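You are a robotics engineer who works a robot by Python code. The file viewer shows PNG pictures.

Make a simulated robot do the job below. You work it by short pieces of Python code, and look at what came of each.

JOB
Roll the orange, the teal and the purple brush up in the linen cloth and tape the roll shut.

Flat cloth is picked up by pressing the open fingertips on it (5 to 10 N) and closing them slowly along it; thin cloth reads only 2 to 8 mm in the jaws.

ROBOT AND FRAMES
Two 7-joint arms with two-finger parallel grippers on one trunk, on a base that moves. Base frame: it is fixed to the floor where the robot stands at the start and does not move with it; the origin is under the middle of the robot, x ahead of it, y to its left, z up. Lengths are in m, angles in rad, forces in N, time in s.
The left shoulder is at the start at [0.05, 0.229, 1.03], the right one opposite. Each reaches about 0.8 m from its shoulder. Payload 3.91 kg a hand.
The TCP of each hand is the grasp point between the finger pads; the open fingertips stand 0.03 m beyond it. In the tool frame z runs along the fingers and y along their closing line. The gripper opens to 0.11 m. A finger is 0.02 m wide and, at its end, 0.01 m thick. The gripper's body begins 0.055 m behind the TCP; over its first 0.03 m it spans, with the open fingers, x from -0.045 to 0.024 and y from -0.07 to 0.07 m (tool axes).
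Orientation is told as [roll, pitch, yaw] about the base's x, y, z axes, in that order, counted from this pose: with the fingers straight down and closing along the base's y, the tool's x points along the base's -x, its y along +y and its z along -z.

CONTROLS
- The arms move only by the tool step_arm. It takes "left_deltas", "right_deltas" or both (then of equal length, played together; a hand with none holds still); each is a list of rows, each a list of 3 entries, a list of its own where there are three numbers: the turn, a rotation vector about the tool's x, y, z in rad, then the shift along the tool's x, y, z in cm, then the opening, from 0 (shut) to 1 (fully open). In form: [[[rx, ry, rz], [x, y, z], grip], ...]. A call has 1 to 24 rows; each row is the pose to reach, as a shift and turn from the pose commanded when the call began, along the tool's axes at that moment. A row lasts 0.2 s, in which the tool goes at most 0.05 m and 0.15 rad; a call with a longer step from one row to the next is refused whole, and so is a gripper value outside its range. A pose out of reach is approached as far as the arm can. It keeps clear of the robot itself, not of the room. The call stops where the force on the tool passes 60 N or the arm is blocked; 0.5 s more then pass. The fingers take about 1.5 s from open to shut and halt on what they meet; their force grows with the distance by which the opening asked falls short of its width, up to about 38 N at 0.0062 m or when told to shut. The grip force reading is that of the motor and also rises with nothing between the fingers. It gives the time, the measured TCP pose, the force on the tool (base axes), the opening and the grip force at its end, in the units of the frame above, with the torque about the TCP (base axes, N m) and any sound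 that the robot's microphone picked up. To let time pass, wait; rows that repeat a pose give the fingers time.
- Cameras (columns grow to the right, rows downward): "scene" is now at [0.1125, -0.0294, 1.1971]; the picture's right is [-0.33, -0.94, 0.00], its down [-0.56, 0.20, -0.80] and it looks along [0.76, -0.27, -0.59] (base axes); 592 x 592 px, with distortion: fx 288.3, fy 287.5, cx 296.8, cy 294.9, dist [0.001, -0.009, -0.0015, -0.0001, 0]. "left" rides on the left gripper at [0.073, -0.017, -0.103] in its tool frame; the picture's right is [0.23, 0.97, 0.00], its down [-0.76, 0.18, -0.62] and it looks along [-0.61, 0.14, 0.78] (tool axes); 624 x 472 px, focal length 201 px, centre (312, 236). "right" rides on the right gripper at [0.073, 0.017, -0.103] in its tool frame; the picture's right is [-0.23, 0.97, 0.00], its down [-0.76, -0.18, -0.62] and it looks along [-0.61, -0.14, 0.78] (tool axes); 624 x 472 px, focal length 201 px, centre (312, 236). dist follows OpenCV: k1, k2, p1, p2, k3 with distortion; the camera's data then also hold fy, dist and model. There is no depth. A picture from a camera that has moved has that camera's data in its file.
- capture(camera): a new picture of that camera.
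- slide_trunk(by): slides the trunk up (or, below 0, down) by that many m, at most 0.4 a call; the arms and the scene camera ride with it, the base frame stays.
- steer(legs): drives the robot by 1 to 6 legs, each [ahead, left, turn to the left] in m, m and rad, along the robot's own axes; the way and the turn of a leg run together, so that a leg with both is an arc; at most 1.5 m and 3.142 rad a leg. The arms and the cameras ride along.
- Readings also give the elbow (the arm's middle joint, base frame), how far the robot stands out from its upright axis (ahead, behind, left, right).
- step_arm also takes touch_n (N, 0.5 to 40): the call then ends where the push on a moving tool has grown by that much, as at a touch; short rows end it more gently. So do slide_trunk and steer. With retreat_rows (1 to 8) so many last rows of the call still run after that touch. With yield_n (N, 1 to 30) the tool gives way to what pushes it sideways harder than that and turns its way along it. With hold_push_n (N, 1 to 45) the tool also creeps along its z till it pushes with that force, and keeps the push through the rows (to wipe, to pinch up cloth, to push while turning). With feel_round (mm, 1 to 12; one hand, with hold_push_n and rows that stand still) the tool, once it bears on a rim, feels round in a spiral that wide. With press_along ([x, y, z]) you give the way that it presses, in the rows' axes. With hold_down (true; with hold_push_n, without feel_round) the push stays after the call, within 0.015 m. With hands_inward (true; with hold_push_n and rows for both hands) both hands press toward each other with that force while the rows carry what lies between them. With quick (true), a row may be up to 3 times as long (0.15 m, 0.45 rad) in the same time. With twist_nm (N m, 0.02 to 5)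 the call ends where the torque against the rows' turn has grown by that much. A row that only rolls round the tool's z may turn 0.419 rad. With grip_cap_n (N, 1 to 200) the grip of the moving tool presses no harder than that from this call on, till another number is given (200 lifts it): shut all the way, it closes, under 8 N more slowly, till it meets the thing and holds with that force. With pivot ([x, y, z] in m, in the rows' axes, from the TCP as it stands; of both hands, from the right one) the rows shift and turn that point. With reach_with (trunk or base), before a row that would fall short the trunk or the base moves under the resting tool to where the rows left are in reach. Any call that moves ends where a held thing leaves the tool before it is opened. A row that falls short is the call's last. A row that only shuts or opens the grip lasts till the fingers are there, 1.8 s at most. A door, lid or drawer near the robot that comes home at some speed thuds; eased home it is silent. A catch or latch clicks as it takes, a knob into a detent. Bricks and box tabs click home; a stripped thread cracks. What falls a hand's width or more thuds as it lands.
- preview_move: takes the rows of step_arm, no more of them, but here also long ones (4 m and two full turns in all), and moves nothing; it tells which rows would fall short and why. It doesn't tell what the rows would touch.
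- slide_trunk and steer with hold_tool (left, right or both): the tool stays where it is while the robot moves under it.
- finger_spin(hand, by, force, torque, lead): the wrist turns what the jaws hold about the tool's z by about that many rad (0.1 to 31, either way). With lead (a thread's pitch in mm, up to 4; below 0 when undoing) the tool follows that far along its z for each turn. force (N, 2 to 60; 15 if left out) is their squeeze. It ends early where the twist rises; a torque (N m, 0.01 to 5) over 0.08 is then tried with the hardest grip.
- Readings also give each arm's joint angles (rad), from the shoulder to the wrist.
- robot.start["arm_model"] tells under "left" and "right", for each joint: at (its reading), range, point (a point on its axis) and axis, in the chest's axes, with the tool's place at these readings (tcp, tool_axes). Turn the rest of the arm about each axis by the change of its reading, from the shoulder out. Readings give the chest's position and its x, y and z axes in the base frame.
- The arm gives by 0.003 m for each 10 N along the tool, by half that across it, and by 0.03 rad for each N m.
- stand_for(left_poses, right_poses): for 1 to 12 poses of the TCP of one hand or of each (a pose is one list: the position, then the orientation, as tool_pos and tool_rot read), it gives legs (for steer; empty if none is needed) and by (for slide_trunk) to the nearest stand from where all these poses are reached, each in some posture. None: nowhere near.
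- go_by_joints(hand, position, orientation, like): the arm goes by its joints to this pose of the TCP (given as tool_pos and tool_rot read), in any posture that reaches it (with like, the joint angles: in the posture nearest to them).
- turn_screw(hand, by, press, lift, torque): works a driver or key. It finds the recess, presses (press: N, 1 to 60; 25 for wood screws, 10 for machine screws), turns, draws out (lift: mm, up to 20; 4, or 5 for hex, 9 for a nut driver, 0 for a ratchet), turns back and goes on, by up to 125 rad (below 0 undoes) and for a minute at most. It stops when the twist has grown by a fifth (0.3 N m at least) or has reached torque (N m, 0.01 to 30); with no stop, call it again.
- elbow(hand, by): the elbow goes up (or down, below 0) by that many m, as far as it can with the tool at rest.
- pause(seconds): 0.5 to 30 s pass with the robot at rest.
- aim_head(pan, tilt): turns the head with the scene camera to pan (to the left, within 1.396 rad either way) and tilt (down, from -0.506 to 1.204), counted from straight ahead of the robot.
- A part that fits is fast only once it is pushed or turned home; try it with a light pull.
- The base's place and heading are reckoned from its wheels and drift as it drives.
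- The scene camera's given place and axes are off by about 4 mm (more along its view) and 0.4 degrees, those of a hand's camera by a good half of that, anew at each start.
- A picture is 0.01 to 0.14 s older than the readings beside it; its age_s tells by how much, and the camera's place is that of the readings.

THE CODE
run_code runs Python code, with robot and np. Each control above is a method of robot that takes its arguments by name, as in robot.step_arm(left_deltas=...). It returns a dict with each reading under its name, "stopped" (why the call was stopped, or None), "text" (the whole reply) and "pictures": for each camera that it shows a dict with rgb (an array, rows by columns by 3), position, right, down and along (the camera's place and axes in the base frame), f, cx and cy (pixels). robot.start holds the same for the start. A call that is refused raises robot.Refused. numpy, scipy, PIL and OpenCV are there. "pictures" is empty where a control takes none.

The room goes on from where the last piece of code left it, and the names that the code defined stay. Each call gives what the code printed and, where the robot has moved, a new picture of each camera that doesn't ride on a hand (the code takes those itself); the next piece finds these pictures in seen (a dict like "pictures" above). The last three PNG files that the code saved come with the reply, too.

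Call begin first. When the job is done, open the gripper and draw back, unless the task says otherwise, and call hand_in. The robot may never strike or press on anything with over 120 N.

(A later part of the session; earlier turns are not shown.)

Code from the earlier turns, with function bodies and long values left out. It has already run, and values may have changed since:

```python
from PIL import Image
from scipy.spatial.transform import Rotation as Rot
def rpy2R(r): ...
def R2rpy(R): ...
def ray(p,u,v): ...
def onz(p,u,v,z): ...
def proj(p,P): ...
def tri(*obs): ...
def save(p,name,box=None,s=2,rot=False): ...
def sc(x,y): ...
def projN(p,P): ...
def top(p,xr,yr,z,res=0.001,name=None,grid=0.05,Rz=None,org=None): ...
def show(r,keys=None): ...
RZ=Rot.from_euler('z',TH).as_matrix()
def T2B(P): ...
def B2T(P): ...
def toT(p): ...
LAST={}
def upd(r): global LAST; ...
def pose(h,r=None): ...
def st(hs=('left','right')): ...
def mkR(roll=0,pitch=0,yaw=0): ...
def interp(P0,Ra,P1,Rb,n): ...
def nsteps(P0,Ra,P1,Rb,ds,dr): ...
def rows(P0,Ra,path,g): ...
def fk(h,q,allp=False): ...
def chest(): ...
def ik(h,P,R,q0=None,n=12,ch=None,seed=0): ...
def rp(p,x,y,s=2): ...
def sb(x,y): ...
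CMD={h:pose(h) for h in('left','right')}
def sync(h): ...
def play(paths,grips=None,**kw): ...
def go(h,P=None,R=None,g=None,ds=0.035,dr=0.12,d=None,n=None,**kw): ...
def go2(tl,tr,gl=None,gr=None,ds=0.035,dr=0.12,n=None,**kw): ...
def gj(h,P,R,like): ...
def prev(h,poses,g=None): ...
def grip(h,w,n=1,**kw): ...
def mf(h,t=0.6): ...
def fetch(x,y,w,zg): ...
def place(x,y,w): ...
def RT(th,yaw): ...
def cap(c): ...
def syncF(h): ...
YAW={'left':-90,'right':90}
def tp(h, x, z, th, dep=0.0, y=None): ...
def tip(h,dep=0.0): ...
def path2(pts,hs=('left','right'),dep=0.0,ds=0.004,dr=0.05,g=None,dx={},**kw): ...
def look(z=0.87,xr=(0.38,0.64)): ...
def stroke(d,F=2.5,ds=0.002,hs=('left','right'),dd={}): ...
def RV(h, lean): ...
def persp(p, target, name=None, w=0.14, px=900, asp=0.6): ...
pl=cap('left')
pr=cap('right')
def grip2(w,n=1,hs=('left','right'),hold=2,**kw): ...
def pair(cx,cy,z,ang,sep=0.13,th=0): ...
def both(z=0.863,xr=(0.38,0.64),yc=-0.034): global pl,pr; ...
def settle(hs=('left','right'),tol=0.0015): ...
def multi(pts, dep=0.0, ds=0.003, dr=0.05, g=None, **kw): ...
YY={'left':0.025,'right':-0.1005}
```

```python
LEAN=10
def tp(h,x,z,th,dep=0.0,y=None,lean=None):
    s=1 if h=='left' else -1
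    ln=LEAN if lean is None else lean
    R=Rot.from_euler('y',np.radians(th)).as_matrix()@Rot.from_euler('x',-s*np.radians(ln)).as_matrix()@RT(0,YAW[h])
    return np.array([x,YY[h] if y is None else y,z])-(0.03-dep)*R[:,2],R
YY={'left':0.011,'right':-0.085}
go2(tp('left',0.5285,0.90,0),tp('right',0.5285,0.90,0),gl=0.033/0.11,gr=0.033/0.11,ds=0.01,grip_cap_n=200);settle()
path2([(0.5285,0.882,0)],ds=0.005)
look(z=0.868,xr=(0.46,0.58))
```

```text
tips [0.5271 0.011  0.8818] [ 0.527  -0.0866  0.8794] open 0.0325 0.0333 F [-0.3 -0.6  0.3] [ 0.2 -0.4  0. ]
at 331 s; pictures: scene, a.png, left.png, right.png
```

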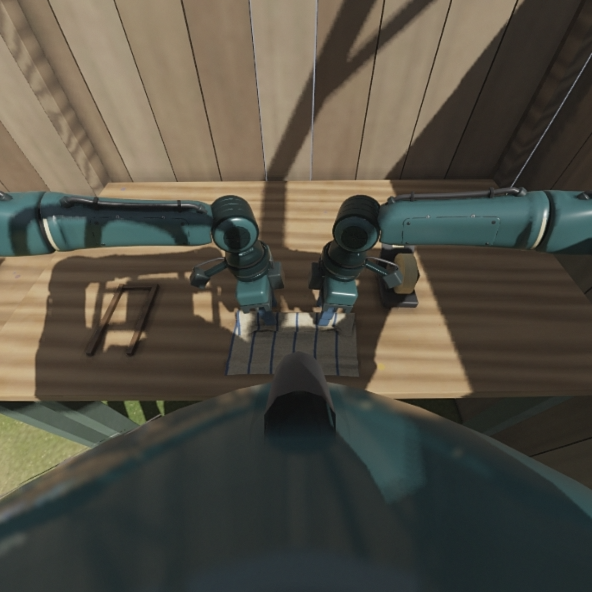

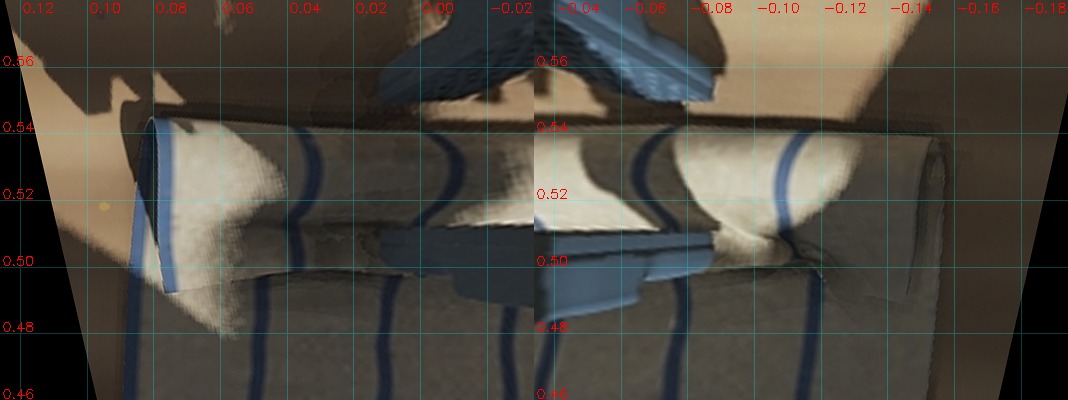

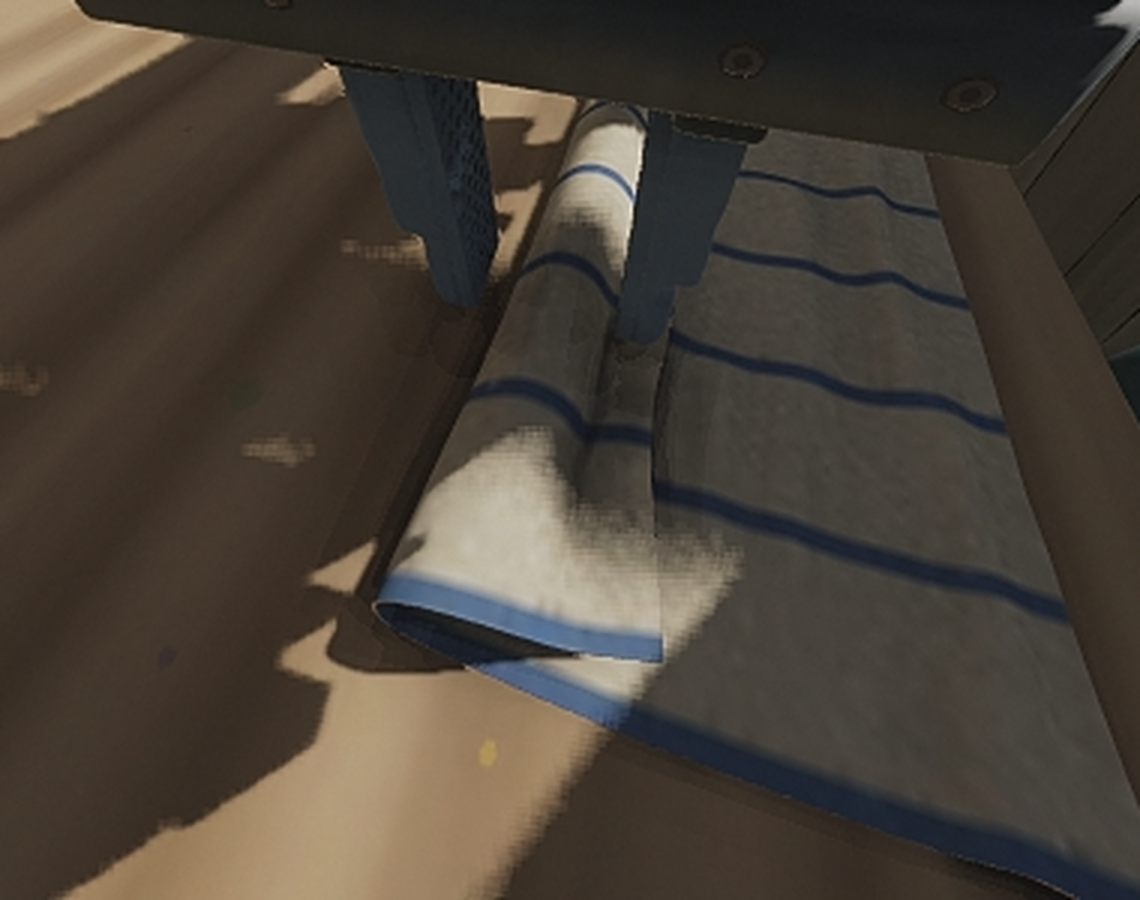

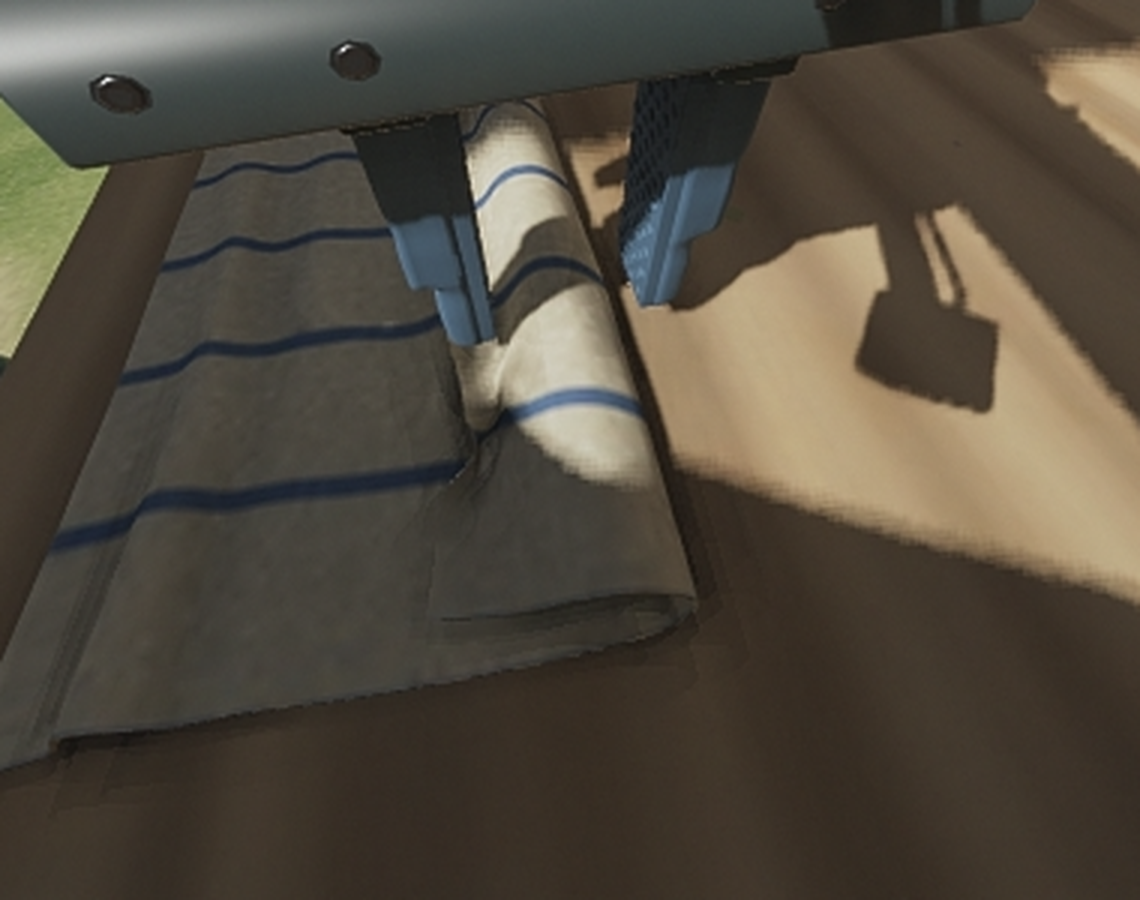

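```python
def trim(hs=('left','right'),k=0.6):
    for h in hs: CMD[h]=(CMD[h][0]+k*(pose(h)[0]-CMD[h][0]),CMD[h][1])
trim(k=0.7)
path2([(0.5285,0.867,0),(0.5285,0.8638,0)],ds=0.003);st()
grip2(0,hold=0,grip_cap_n=8);settle();st()
look(z=0.868,xr=(0.46,0.58))
```

```text
left pos [0.5306 0.0168 0.8919] rpy [-0.002 -0.17  -1.566] F [ 1.1 -0.1  0.8] M [0.02 0.05 0.02] open 0.0325 gf 0.1
right pos [ 0.5294 -0.0902  0.8937] rpy [ 0.007 -0.167  1.572] F [ 0.3 -0.5  0.2] M [ 0.02  0.02 -0.01] open 0.0333 gf 0.3
  t 332.8 stopped None
left pos [0.5292 0.0167 0.8932] rpy [-0.003 -0.174 -1.568] F [-0.6  1.   2.7] M [-0.04  0.01 -0.02] open 0.0205 gf 8.5
right pos [ 0.5298 -0.0903  0.8939] rpy [ 0.006 -0.169  1.567] F [-0.1 -0.2  2.8] M [ 0.02 -0.02 -0.06] open 0.0202 gf 8.6
  t 335.1 stopped None
tips [0.5291 0.0115 0.8637] [ 0.5297 -0.0853  0.8643] open 0.0205 0.0202 F [-0.6  1.   2.7] [-0.1 -0.2  2.8]
at 335 s; pictures: scene, a.png, left.png, right.png
```

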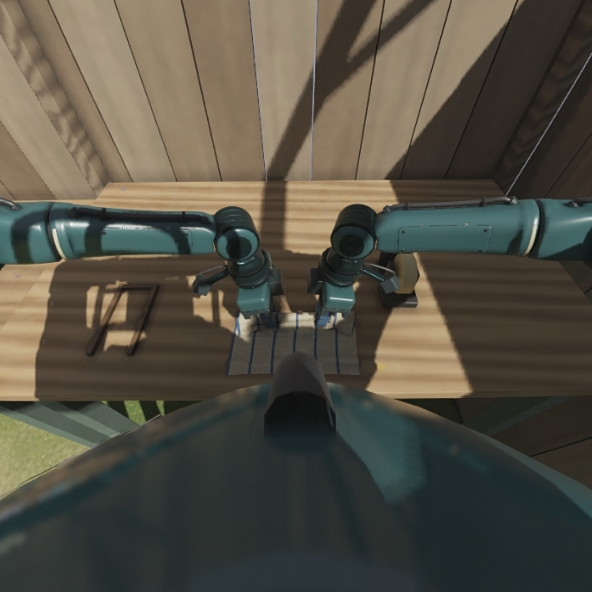

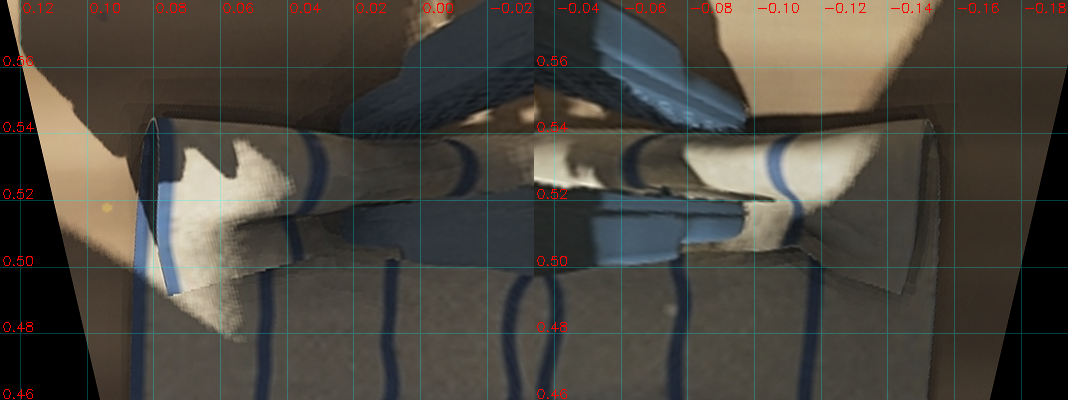

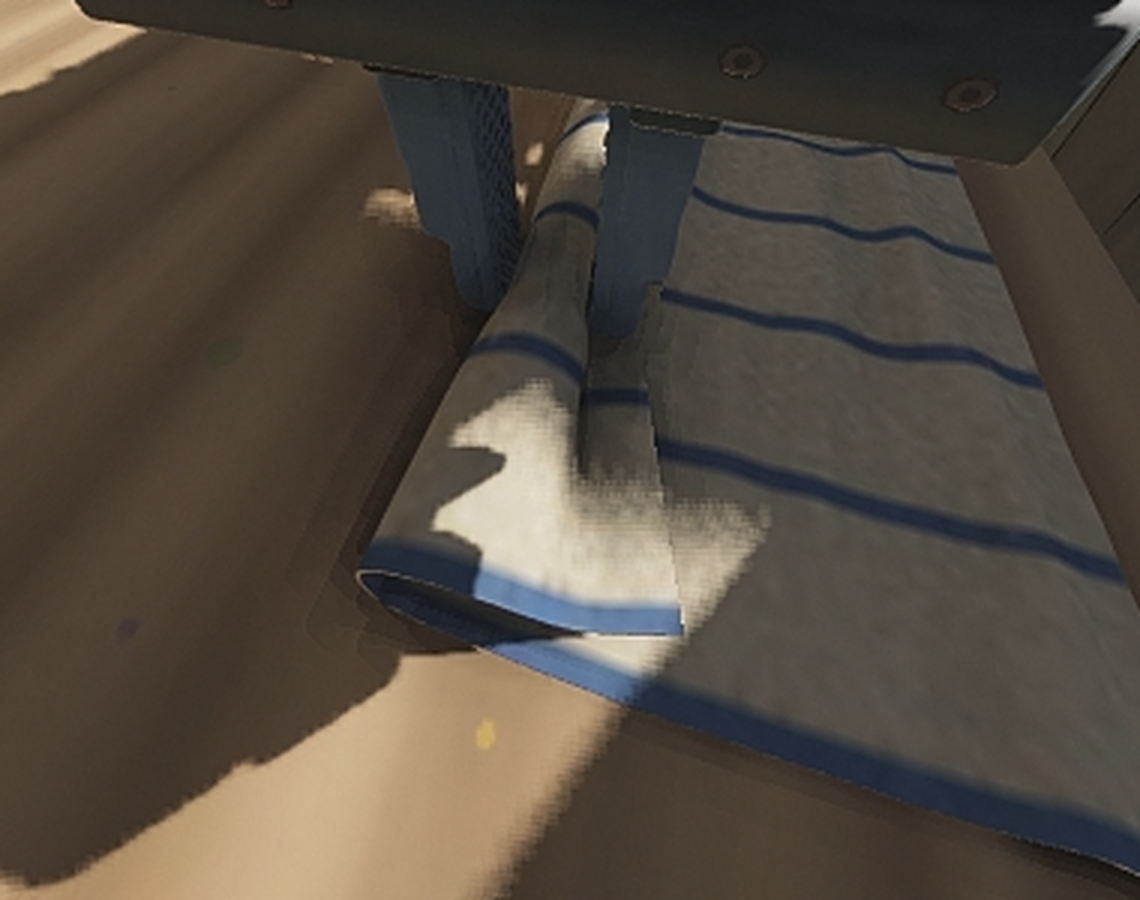

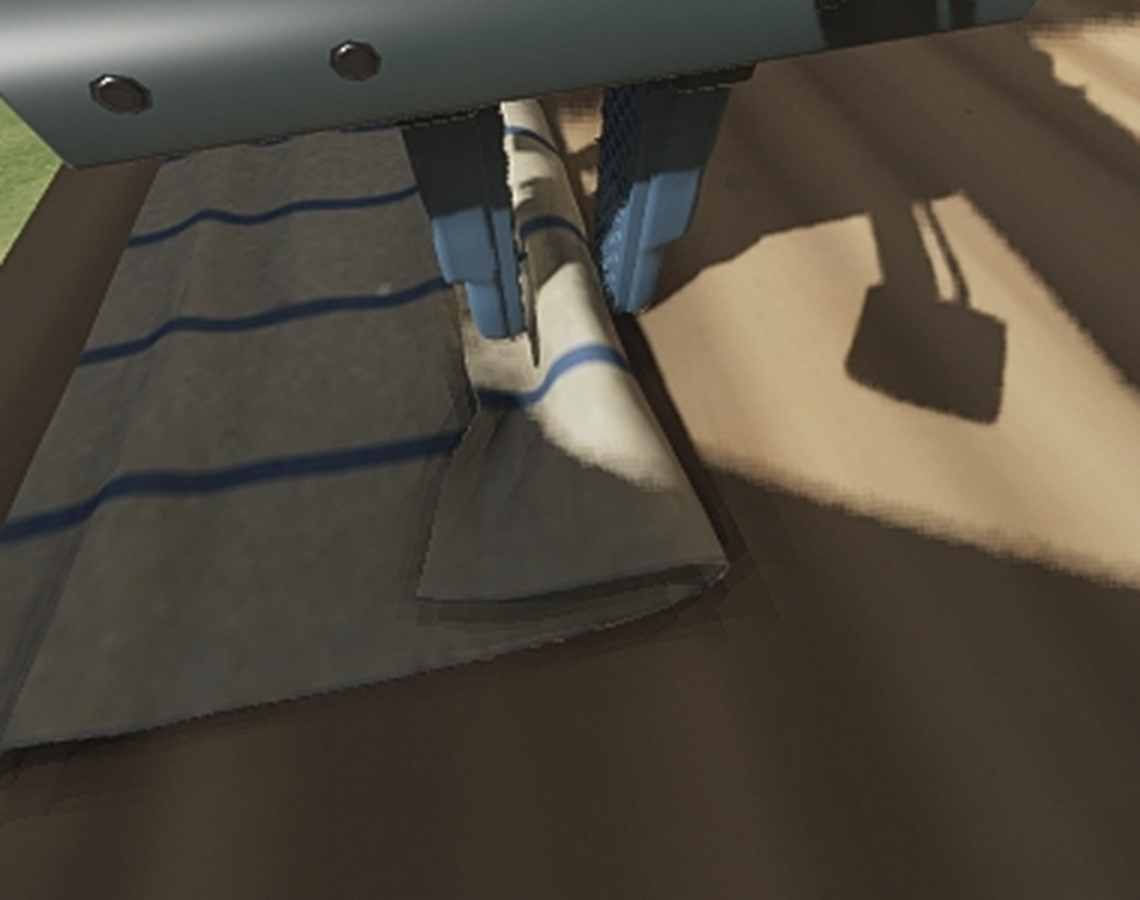

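```python
CX,CZ=0.529,0.893
DEP={'left':0.006,'right':0.006};THH={'left':0,'right':0}
def turn(th,hs=('left','right'),cx=None,cz=None,dr=0.05,ds=0.003):
    global CX,CZ
    if cx is not None: CX=cx
    if cz is not None: CZ=cz
    paths={};T={h:tp(h,CX,CZ,th,DEP[h]) for h in hs};O={h:np.array([0,0,0.03-DEP[h]]) for h in hs}
    n=max(nsteps(CMD[h][0]+CMD[h][1]@O[h],CMD[h][1],T[h][0]+T[h][1]@O[h],T[h][1],ds,dr) for h in hs)
    for h in hs:
        paths[h]=[(P-R@O[h],R) for P,R in interp(CMD[h][0]+CMD[h][1]@O[h],CMD[h][1],T[h][0]+T[h][1]@O[h],T[h][1],n)];THH[h]=th
    return play(paths)
def look2(w=0.13,scene=False):
    global pl,pr
    pl=cap('left');pr=cap('right')
    a=persp(pl,[CX-0.01,0.05,CZ-0.008],w=w,px=750,asp=0.9);b=persp(pr,[CX-0.01,-0.12,CZ-0.008],w=w,px=750,asp=0.9)
    Image.fromarray(np.hstack([a,b])).save('a.png')
    s=cap('scene');u,v=proj(s,[CX,-0.035,CZ]).astype(int);save(s,'b.png',(u-90,v-35,u+90,v+60),7)
    print('ctr',tip('left',DEP['left']),tip('right',DEP['right']),'open',LAST['left_opening'],LAST['right_opening'],'F',(RZ.T@LAST['left_force']).round(1),(RZ.T@LAST['right_force']).round(1))
turn(-5,cz=0.878)
turn(-40,cz=0.893)
look2()
```

```text
ctr [0.5302 0.0118 0.8918] [ 0.5295 -0.0859  0.8941] open 0.0206 0.0203 F [0.  3.  0.1] [ 0.5 -2.5  0.7]
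at 342 s; pictures: scene, a.png, b.png
```

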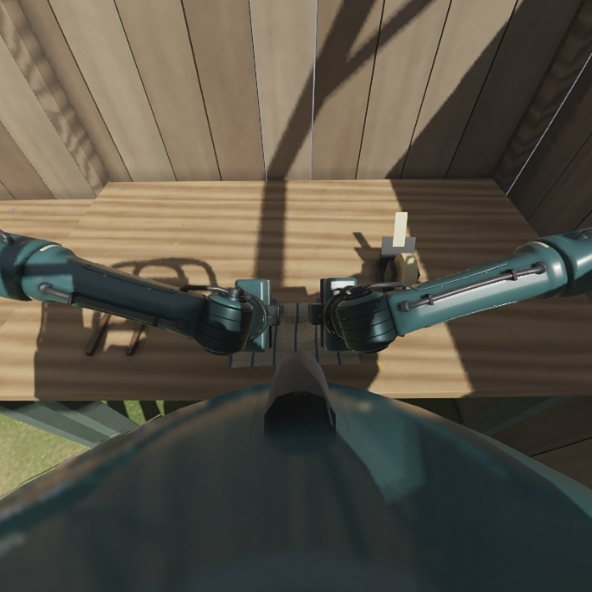

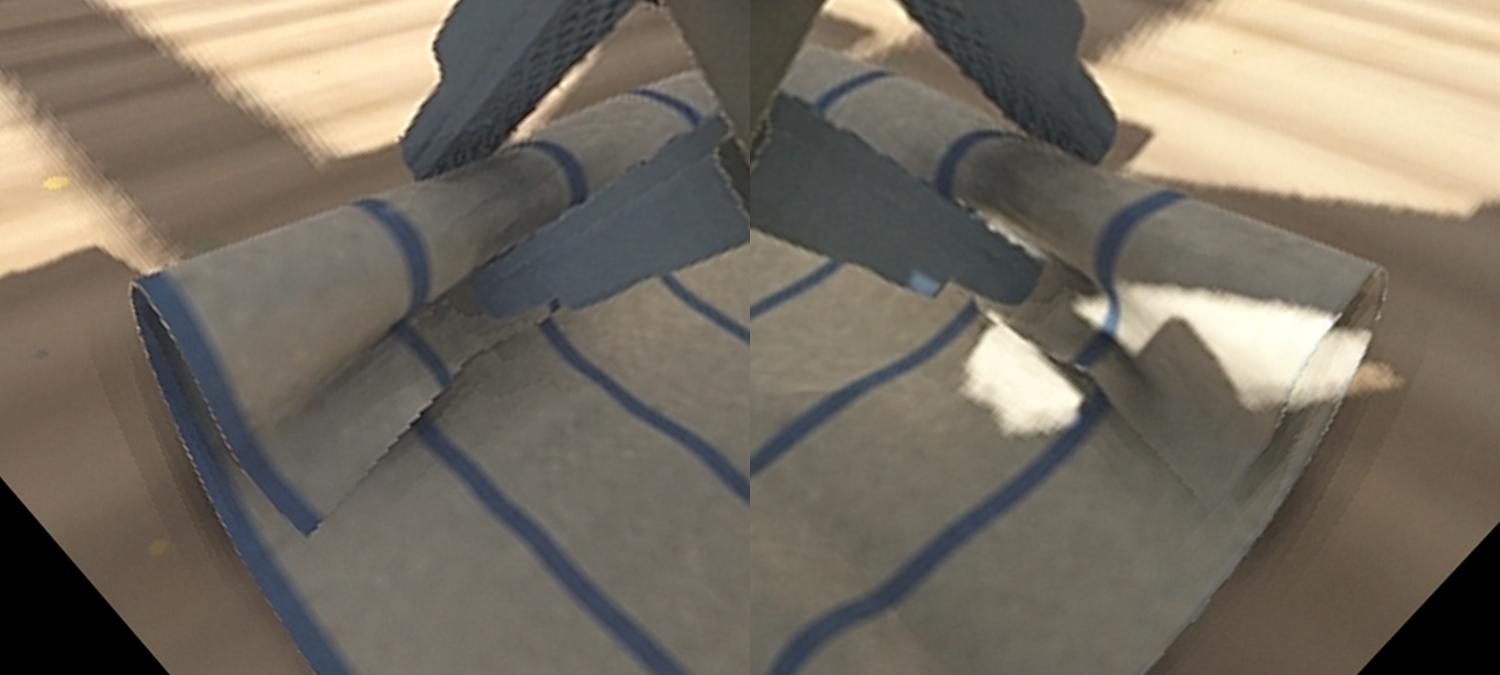

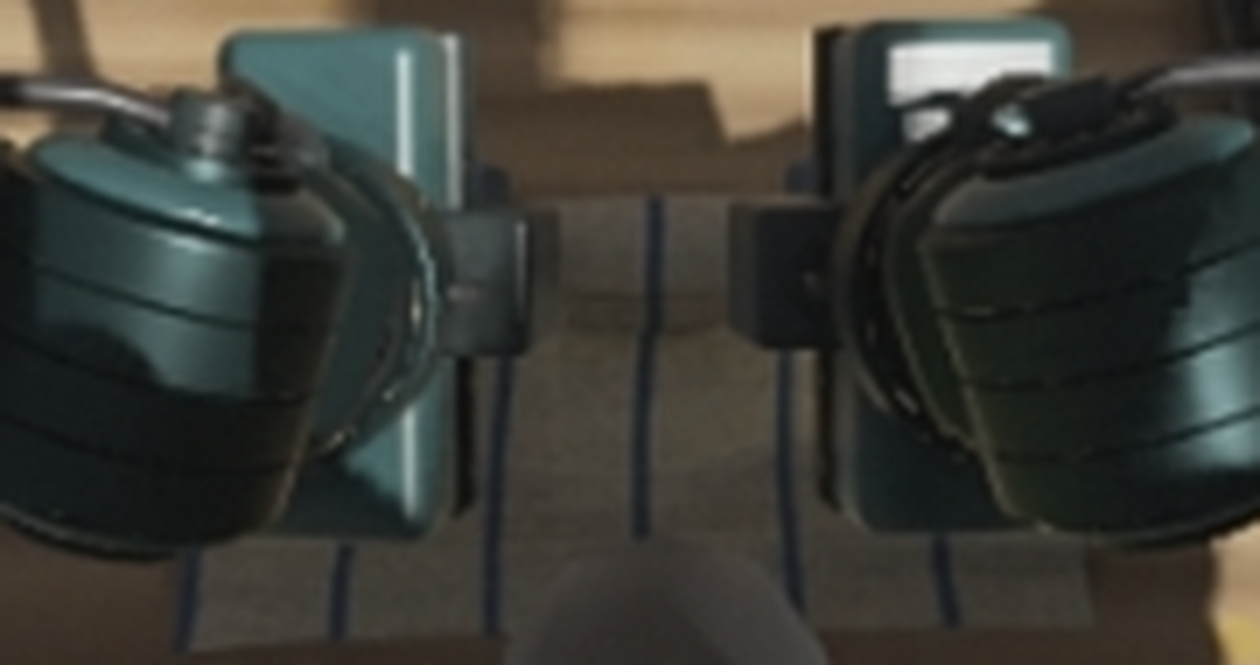

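```python
def regrasp(h,th,dep=0.012,w=0.037,F=12,back=0.022):
    grip(h,w,grip_cap_n=200);settle([h])
    t0=THH[h]
    P,R=tp(h,CX,CZ,t0,-back)
    pth=interp(*CMD[h],P,R,4)
    n=int(np.ceil(abs(th-t0)/6.0))
    pth+=[tp(h,CX,CZ,t0+(th-t0)*k/n,-back) for k in range(1,n+1)]
    play({h:pth});trim([h],0.5)
    play({h:[tp(h,CX,CZ,th,-back+(dep+back)*k/6) for k in range(1,7)]})
    DEP[h]=dep;THH[h]=th
    grip(h,0,grip_cap_n=F);settle([h])
    print('regrasp',h,th,'open',LAST[h+'_opening'],'gf',LAST[h+'_gripper_force'],'F',(RZ.T@LAST[h+'_force']).round(1),'ctr',tip(h,dep))
grip('left',0,grip_cap_n=12);print(LAST['left_opening'],LAST['left_gripper_force'])
regrasp('right',20)
look2()
```

```text
0.0201 11.2
regrasp right 20 open 0.0186 gf 10.0 F [ 0.1 -0.6  0.8] ctr [ 0.5306 -0.0858  0.8919]
ctr [0.531  0.012  0.8932] [ 0.5306 -0.0858  0.8919] open 0.0201 0.0186 F [-0.1  0.8  0.2] [ 0.1 -0.6  0.8]
at 352 s; pictures: scene, a.png, b.png
```

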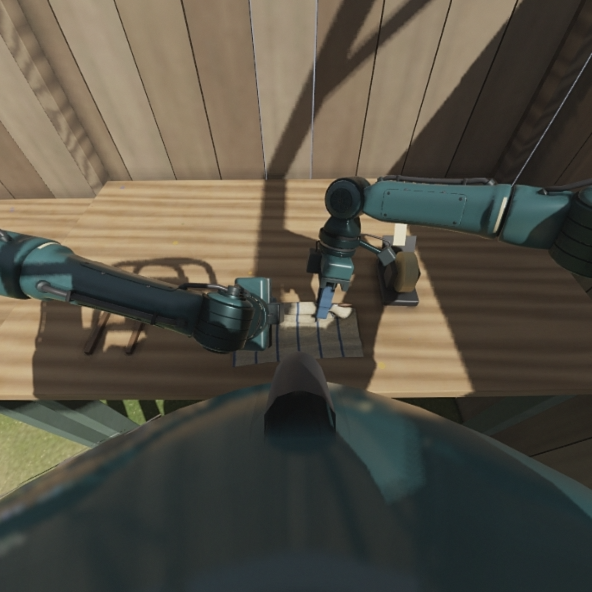

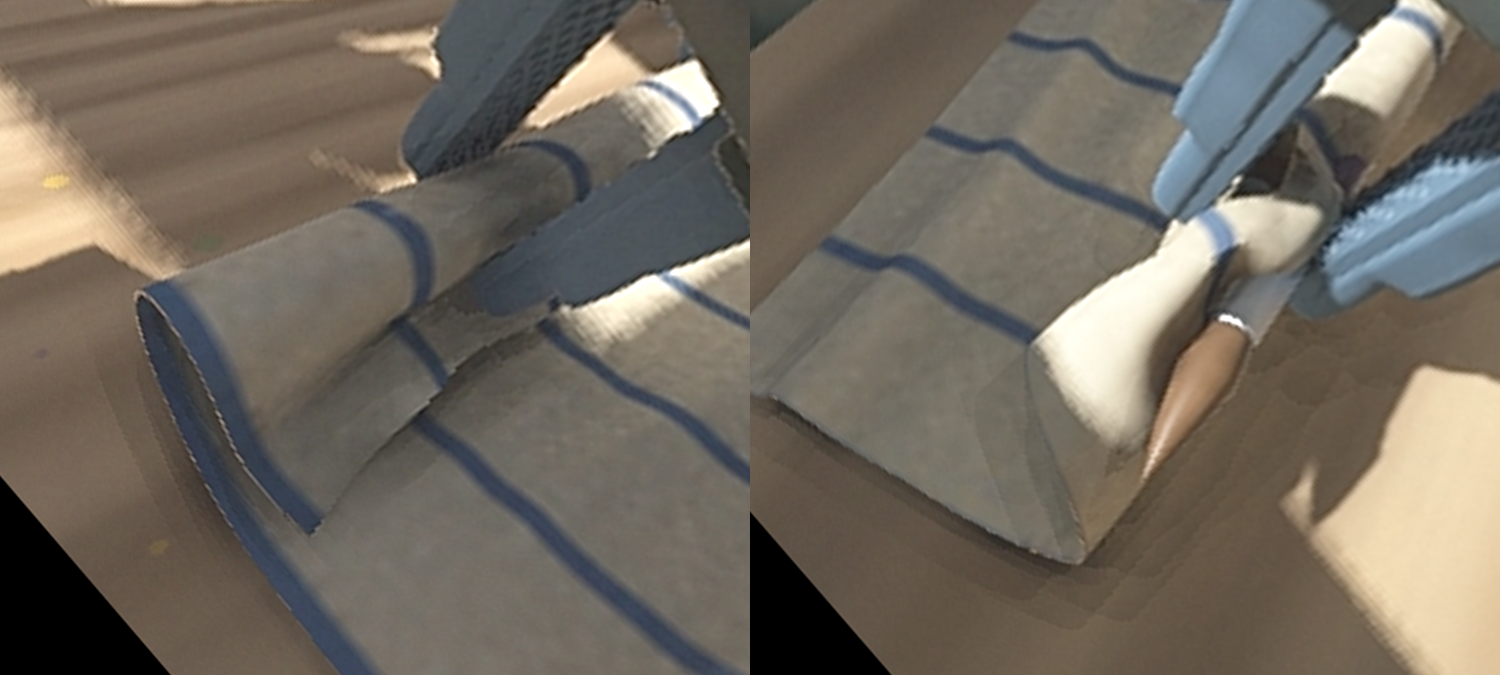

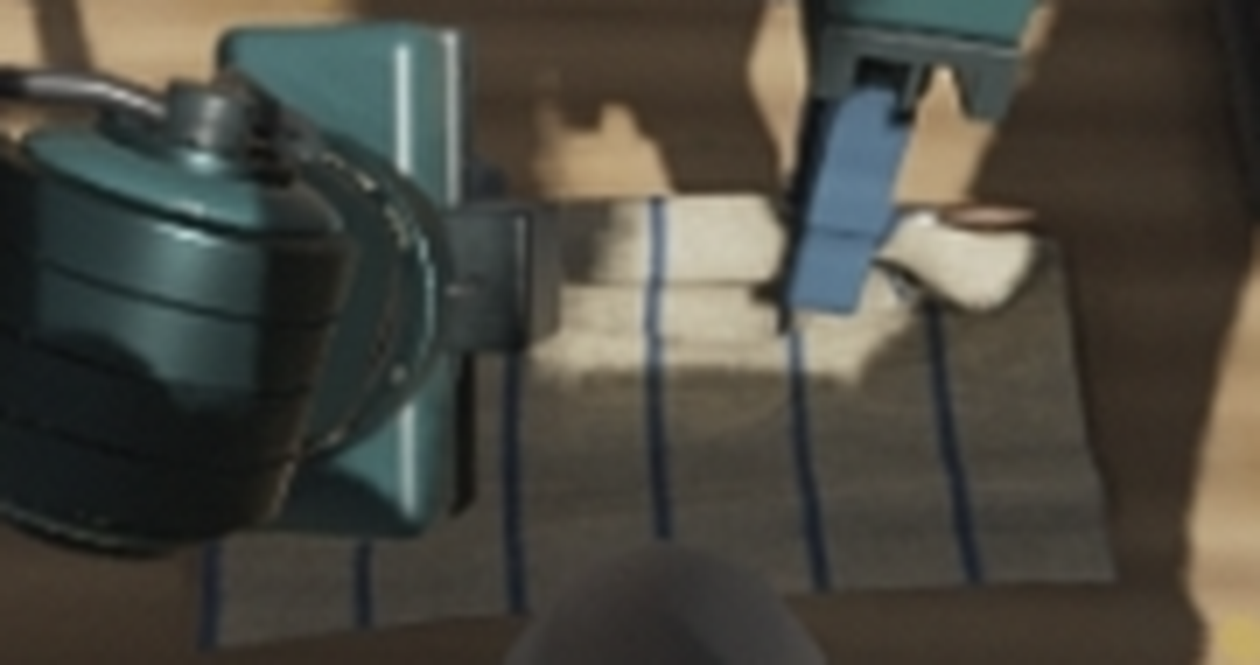

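```python
pr=cap('right');save(pr,'right.png',(220,60,420,240),6,True)
pl=cap('left');save(pl,'left.png',(200,60,420,260),6,True)
st()
```

```text
left pos [0.5158 0.0161 0.9114] rpy [ 0.702 -0.135 -1.677] F [-0.1  0.8  0.2] M [ 0.01  0.02 -0.05] open 0.0201 gf 10.8
right pos [ 0.5368 -0.0888  0.9085] rpy [ 0.361 -0.156  1.506] F [ 0.1 -0.6  0.8] M [-0.02  0.02  0.04] open 0.0186 gf 10.0
  t 351.0 stopped None
at 355 s; pictures: right.png, left.png
```

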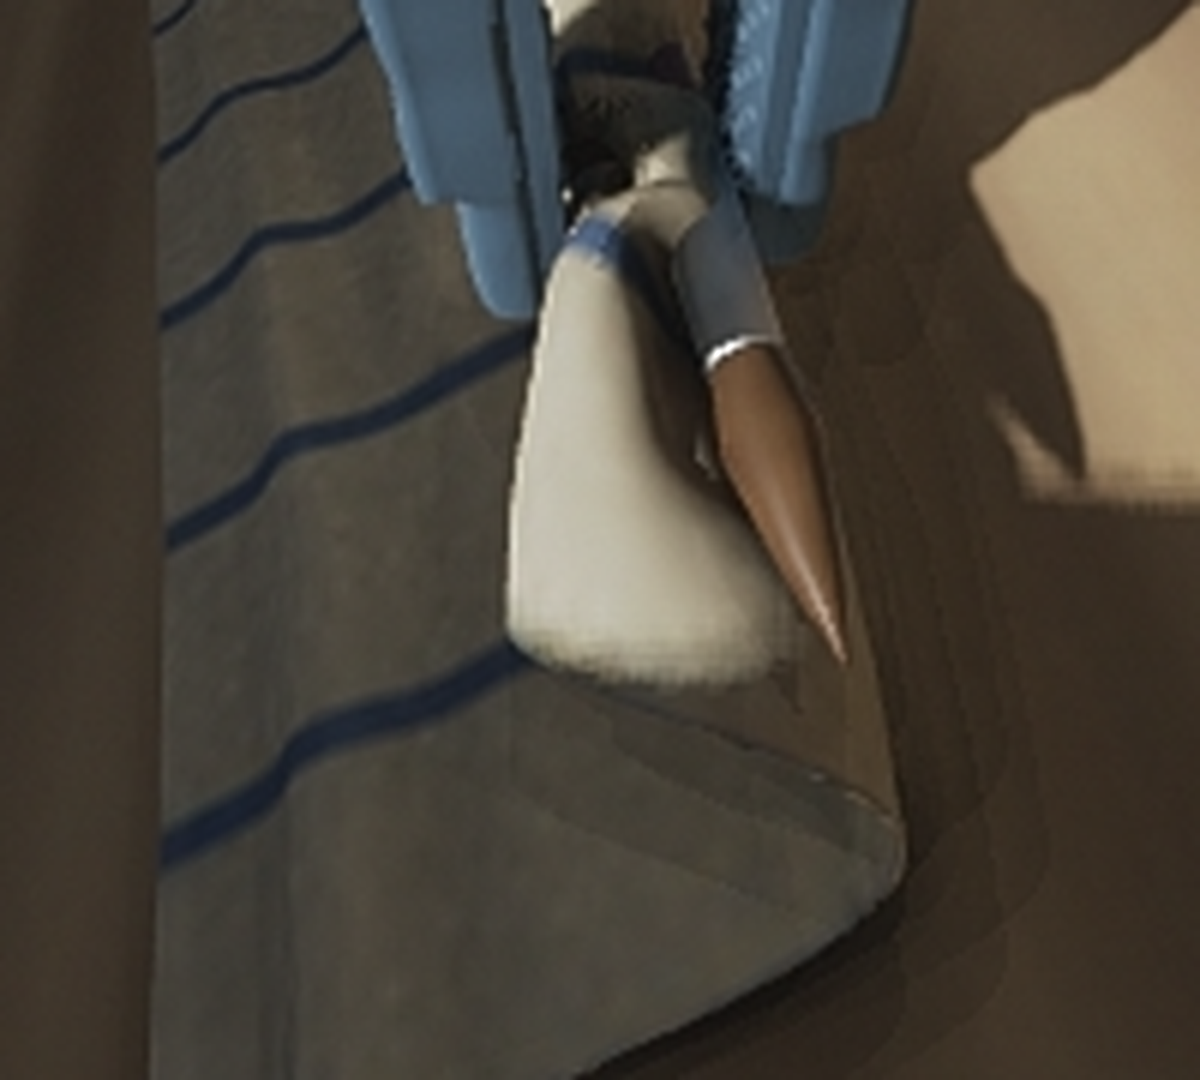

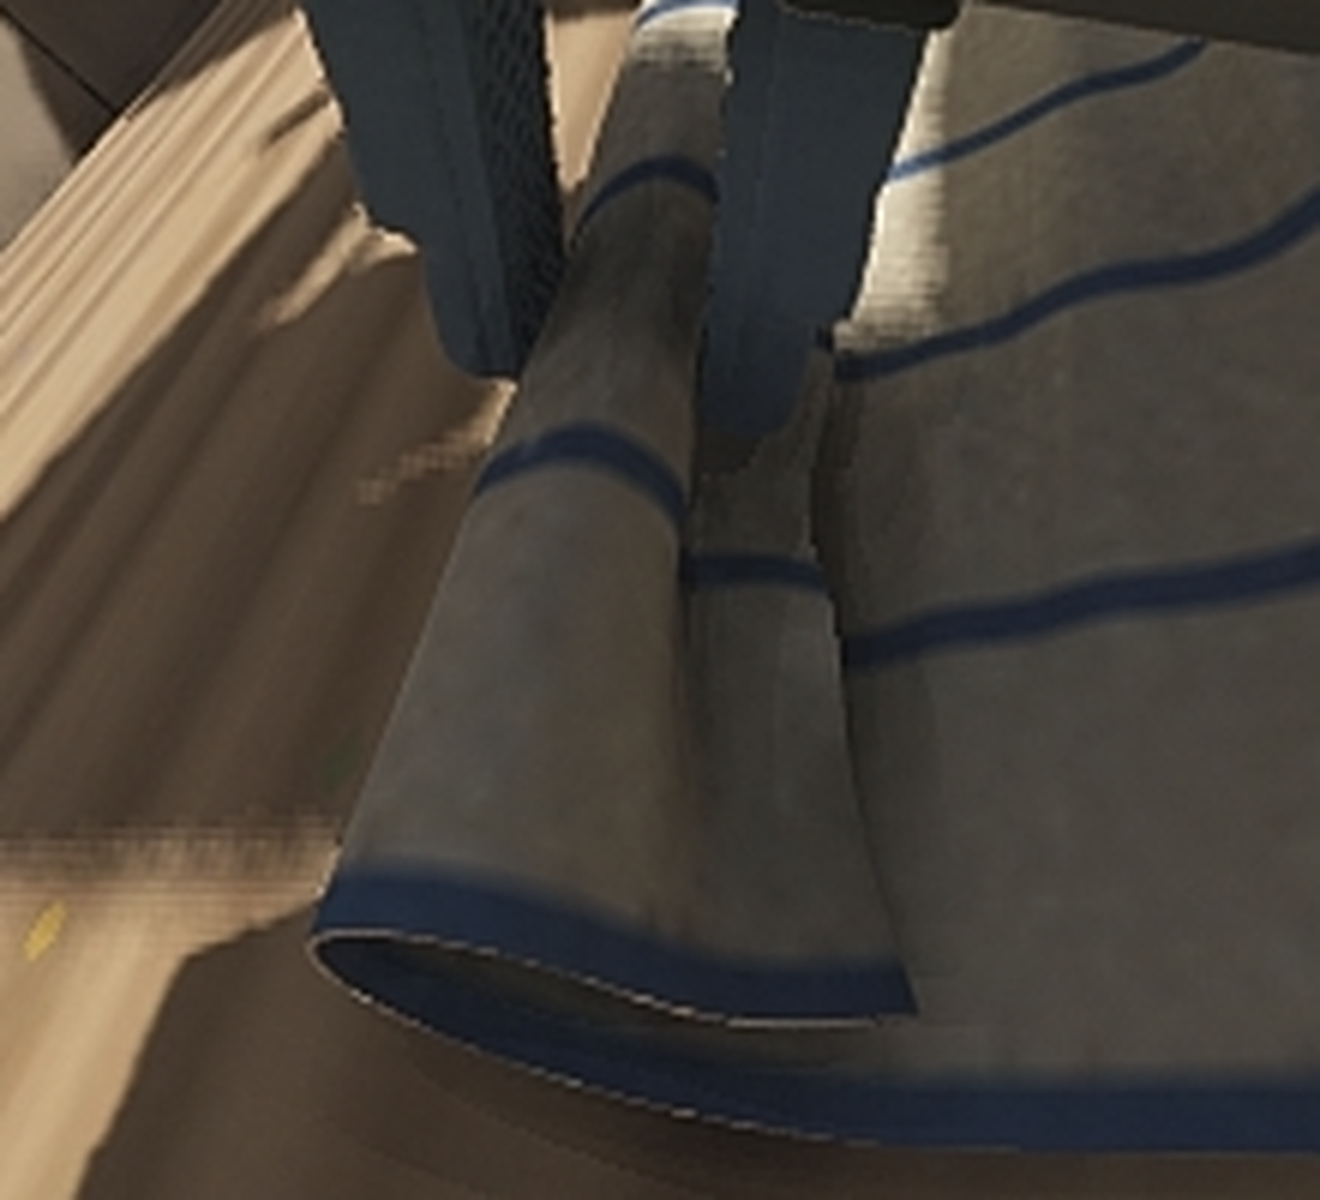

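```python
grip('right',0.028,n=3,grip_cap_n=200);settle(['right'])
pr=cap('right');save(pr,'right.png',(200,40,440,260),5,True)
grip('right',0.05,n=6);settle(['right'])
pr=cap('right');save(pr,'left.png',(200,40,440,260),5,True);st()
```

```text
left pos [0.5158 0.0159 0.9114] rpy [ 0.702 -0.135 -1.677] F [ 0.3 -0.3 -0.8] M [ 0.01  0.02 -0.01] open 0.0201 gf 10.5
right pos [ 0.5371 -0.0892  0.9109] rpy [ 0.362 -0.156  1.51 ] F [-1.2  0.4  0.1] M [0.01 0.02 0.03] open 0.0501 gf 0.2
  t 361.0 stopped None
at 361 s; pictures: scene, right.png, left.png
```

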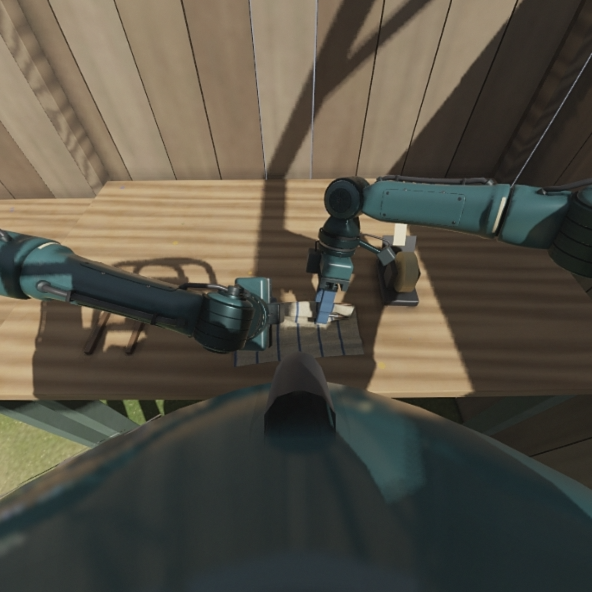

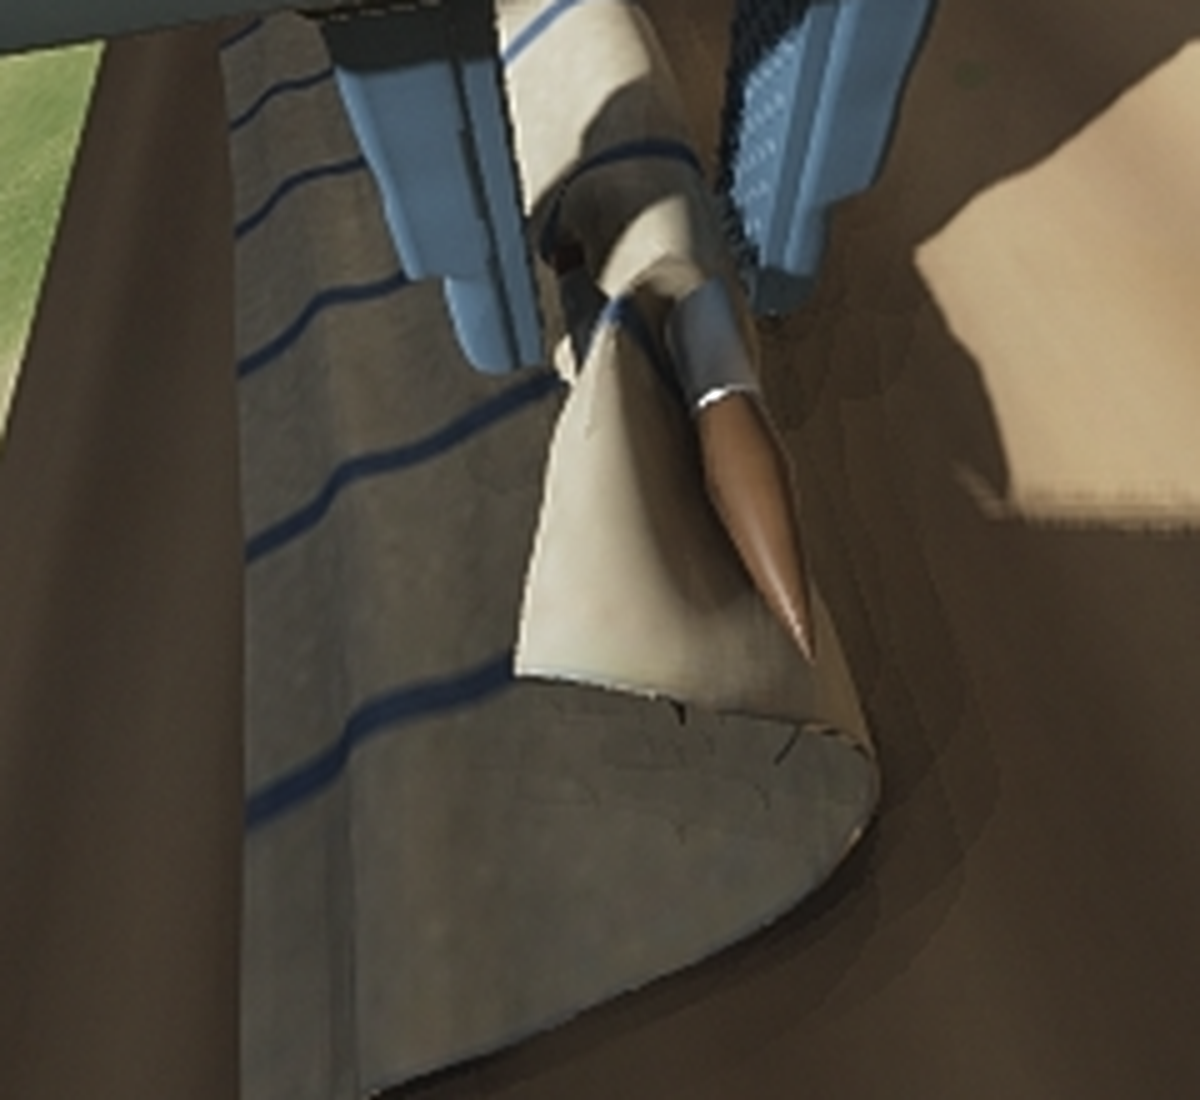

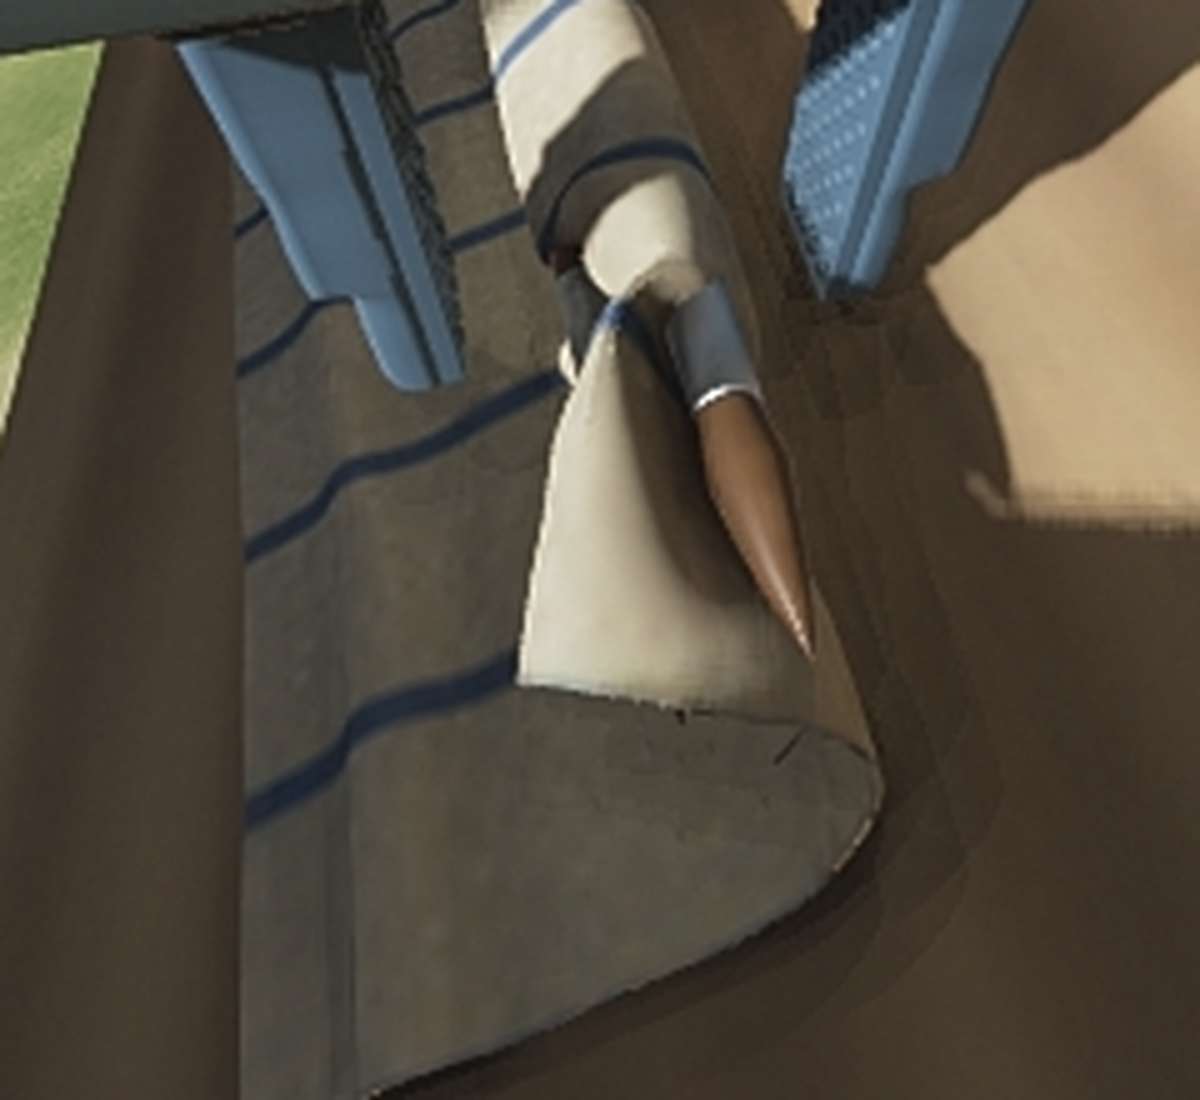

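```python
grip('right',0.09);settle(['right'])
go('right',*tp('right',CX,CZ,20,-0.025),ds=0.008)
ims=[]
for th,ln,y in [(35,0,-0.05),(0,0,-0.045),(-35,0,-0.055),(0,40,-0.07)]:
    P,R=tp('right',CX,CZ,th,-0.025,y=y,lean=ln)
    if th==0 and ln==0: P=P+[0,-0.012,0]
    go('right',P+[0,-0.012 if ln==0 else -0.02,0],R)
    p=cap('right');ims.append(persp(p,[CX,-0.105,CZ],w=0.11,px=700,asp=0.9))
Image.fromarray(np.vstack([np.hstack(ims[:2]),np.hstack(ims[2:])])).save('a.png');st()
```

```text
left pos [0.5158 0.0159 0.9114] rpy [ 0.702 -0.135 -1.679] F [ 0.4  0.1 -0.6] M [0.06 0.01 0.01] open 0.0201 gf 10.8
right pos [ 0.5292 -0.126   0.9371] rpy [ 0.006 -0.694  1.56 ] F [-0.5 -0.4  0.3] M [ 0.01  0.03 -0.02] open 0.0905 gf 0.1
  t 373.4 stopped None
at 373 s; pictures: scene, a.png
```

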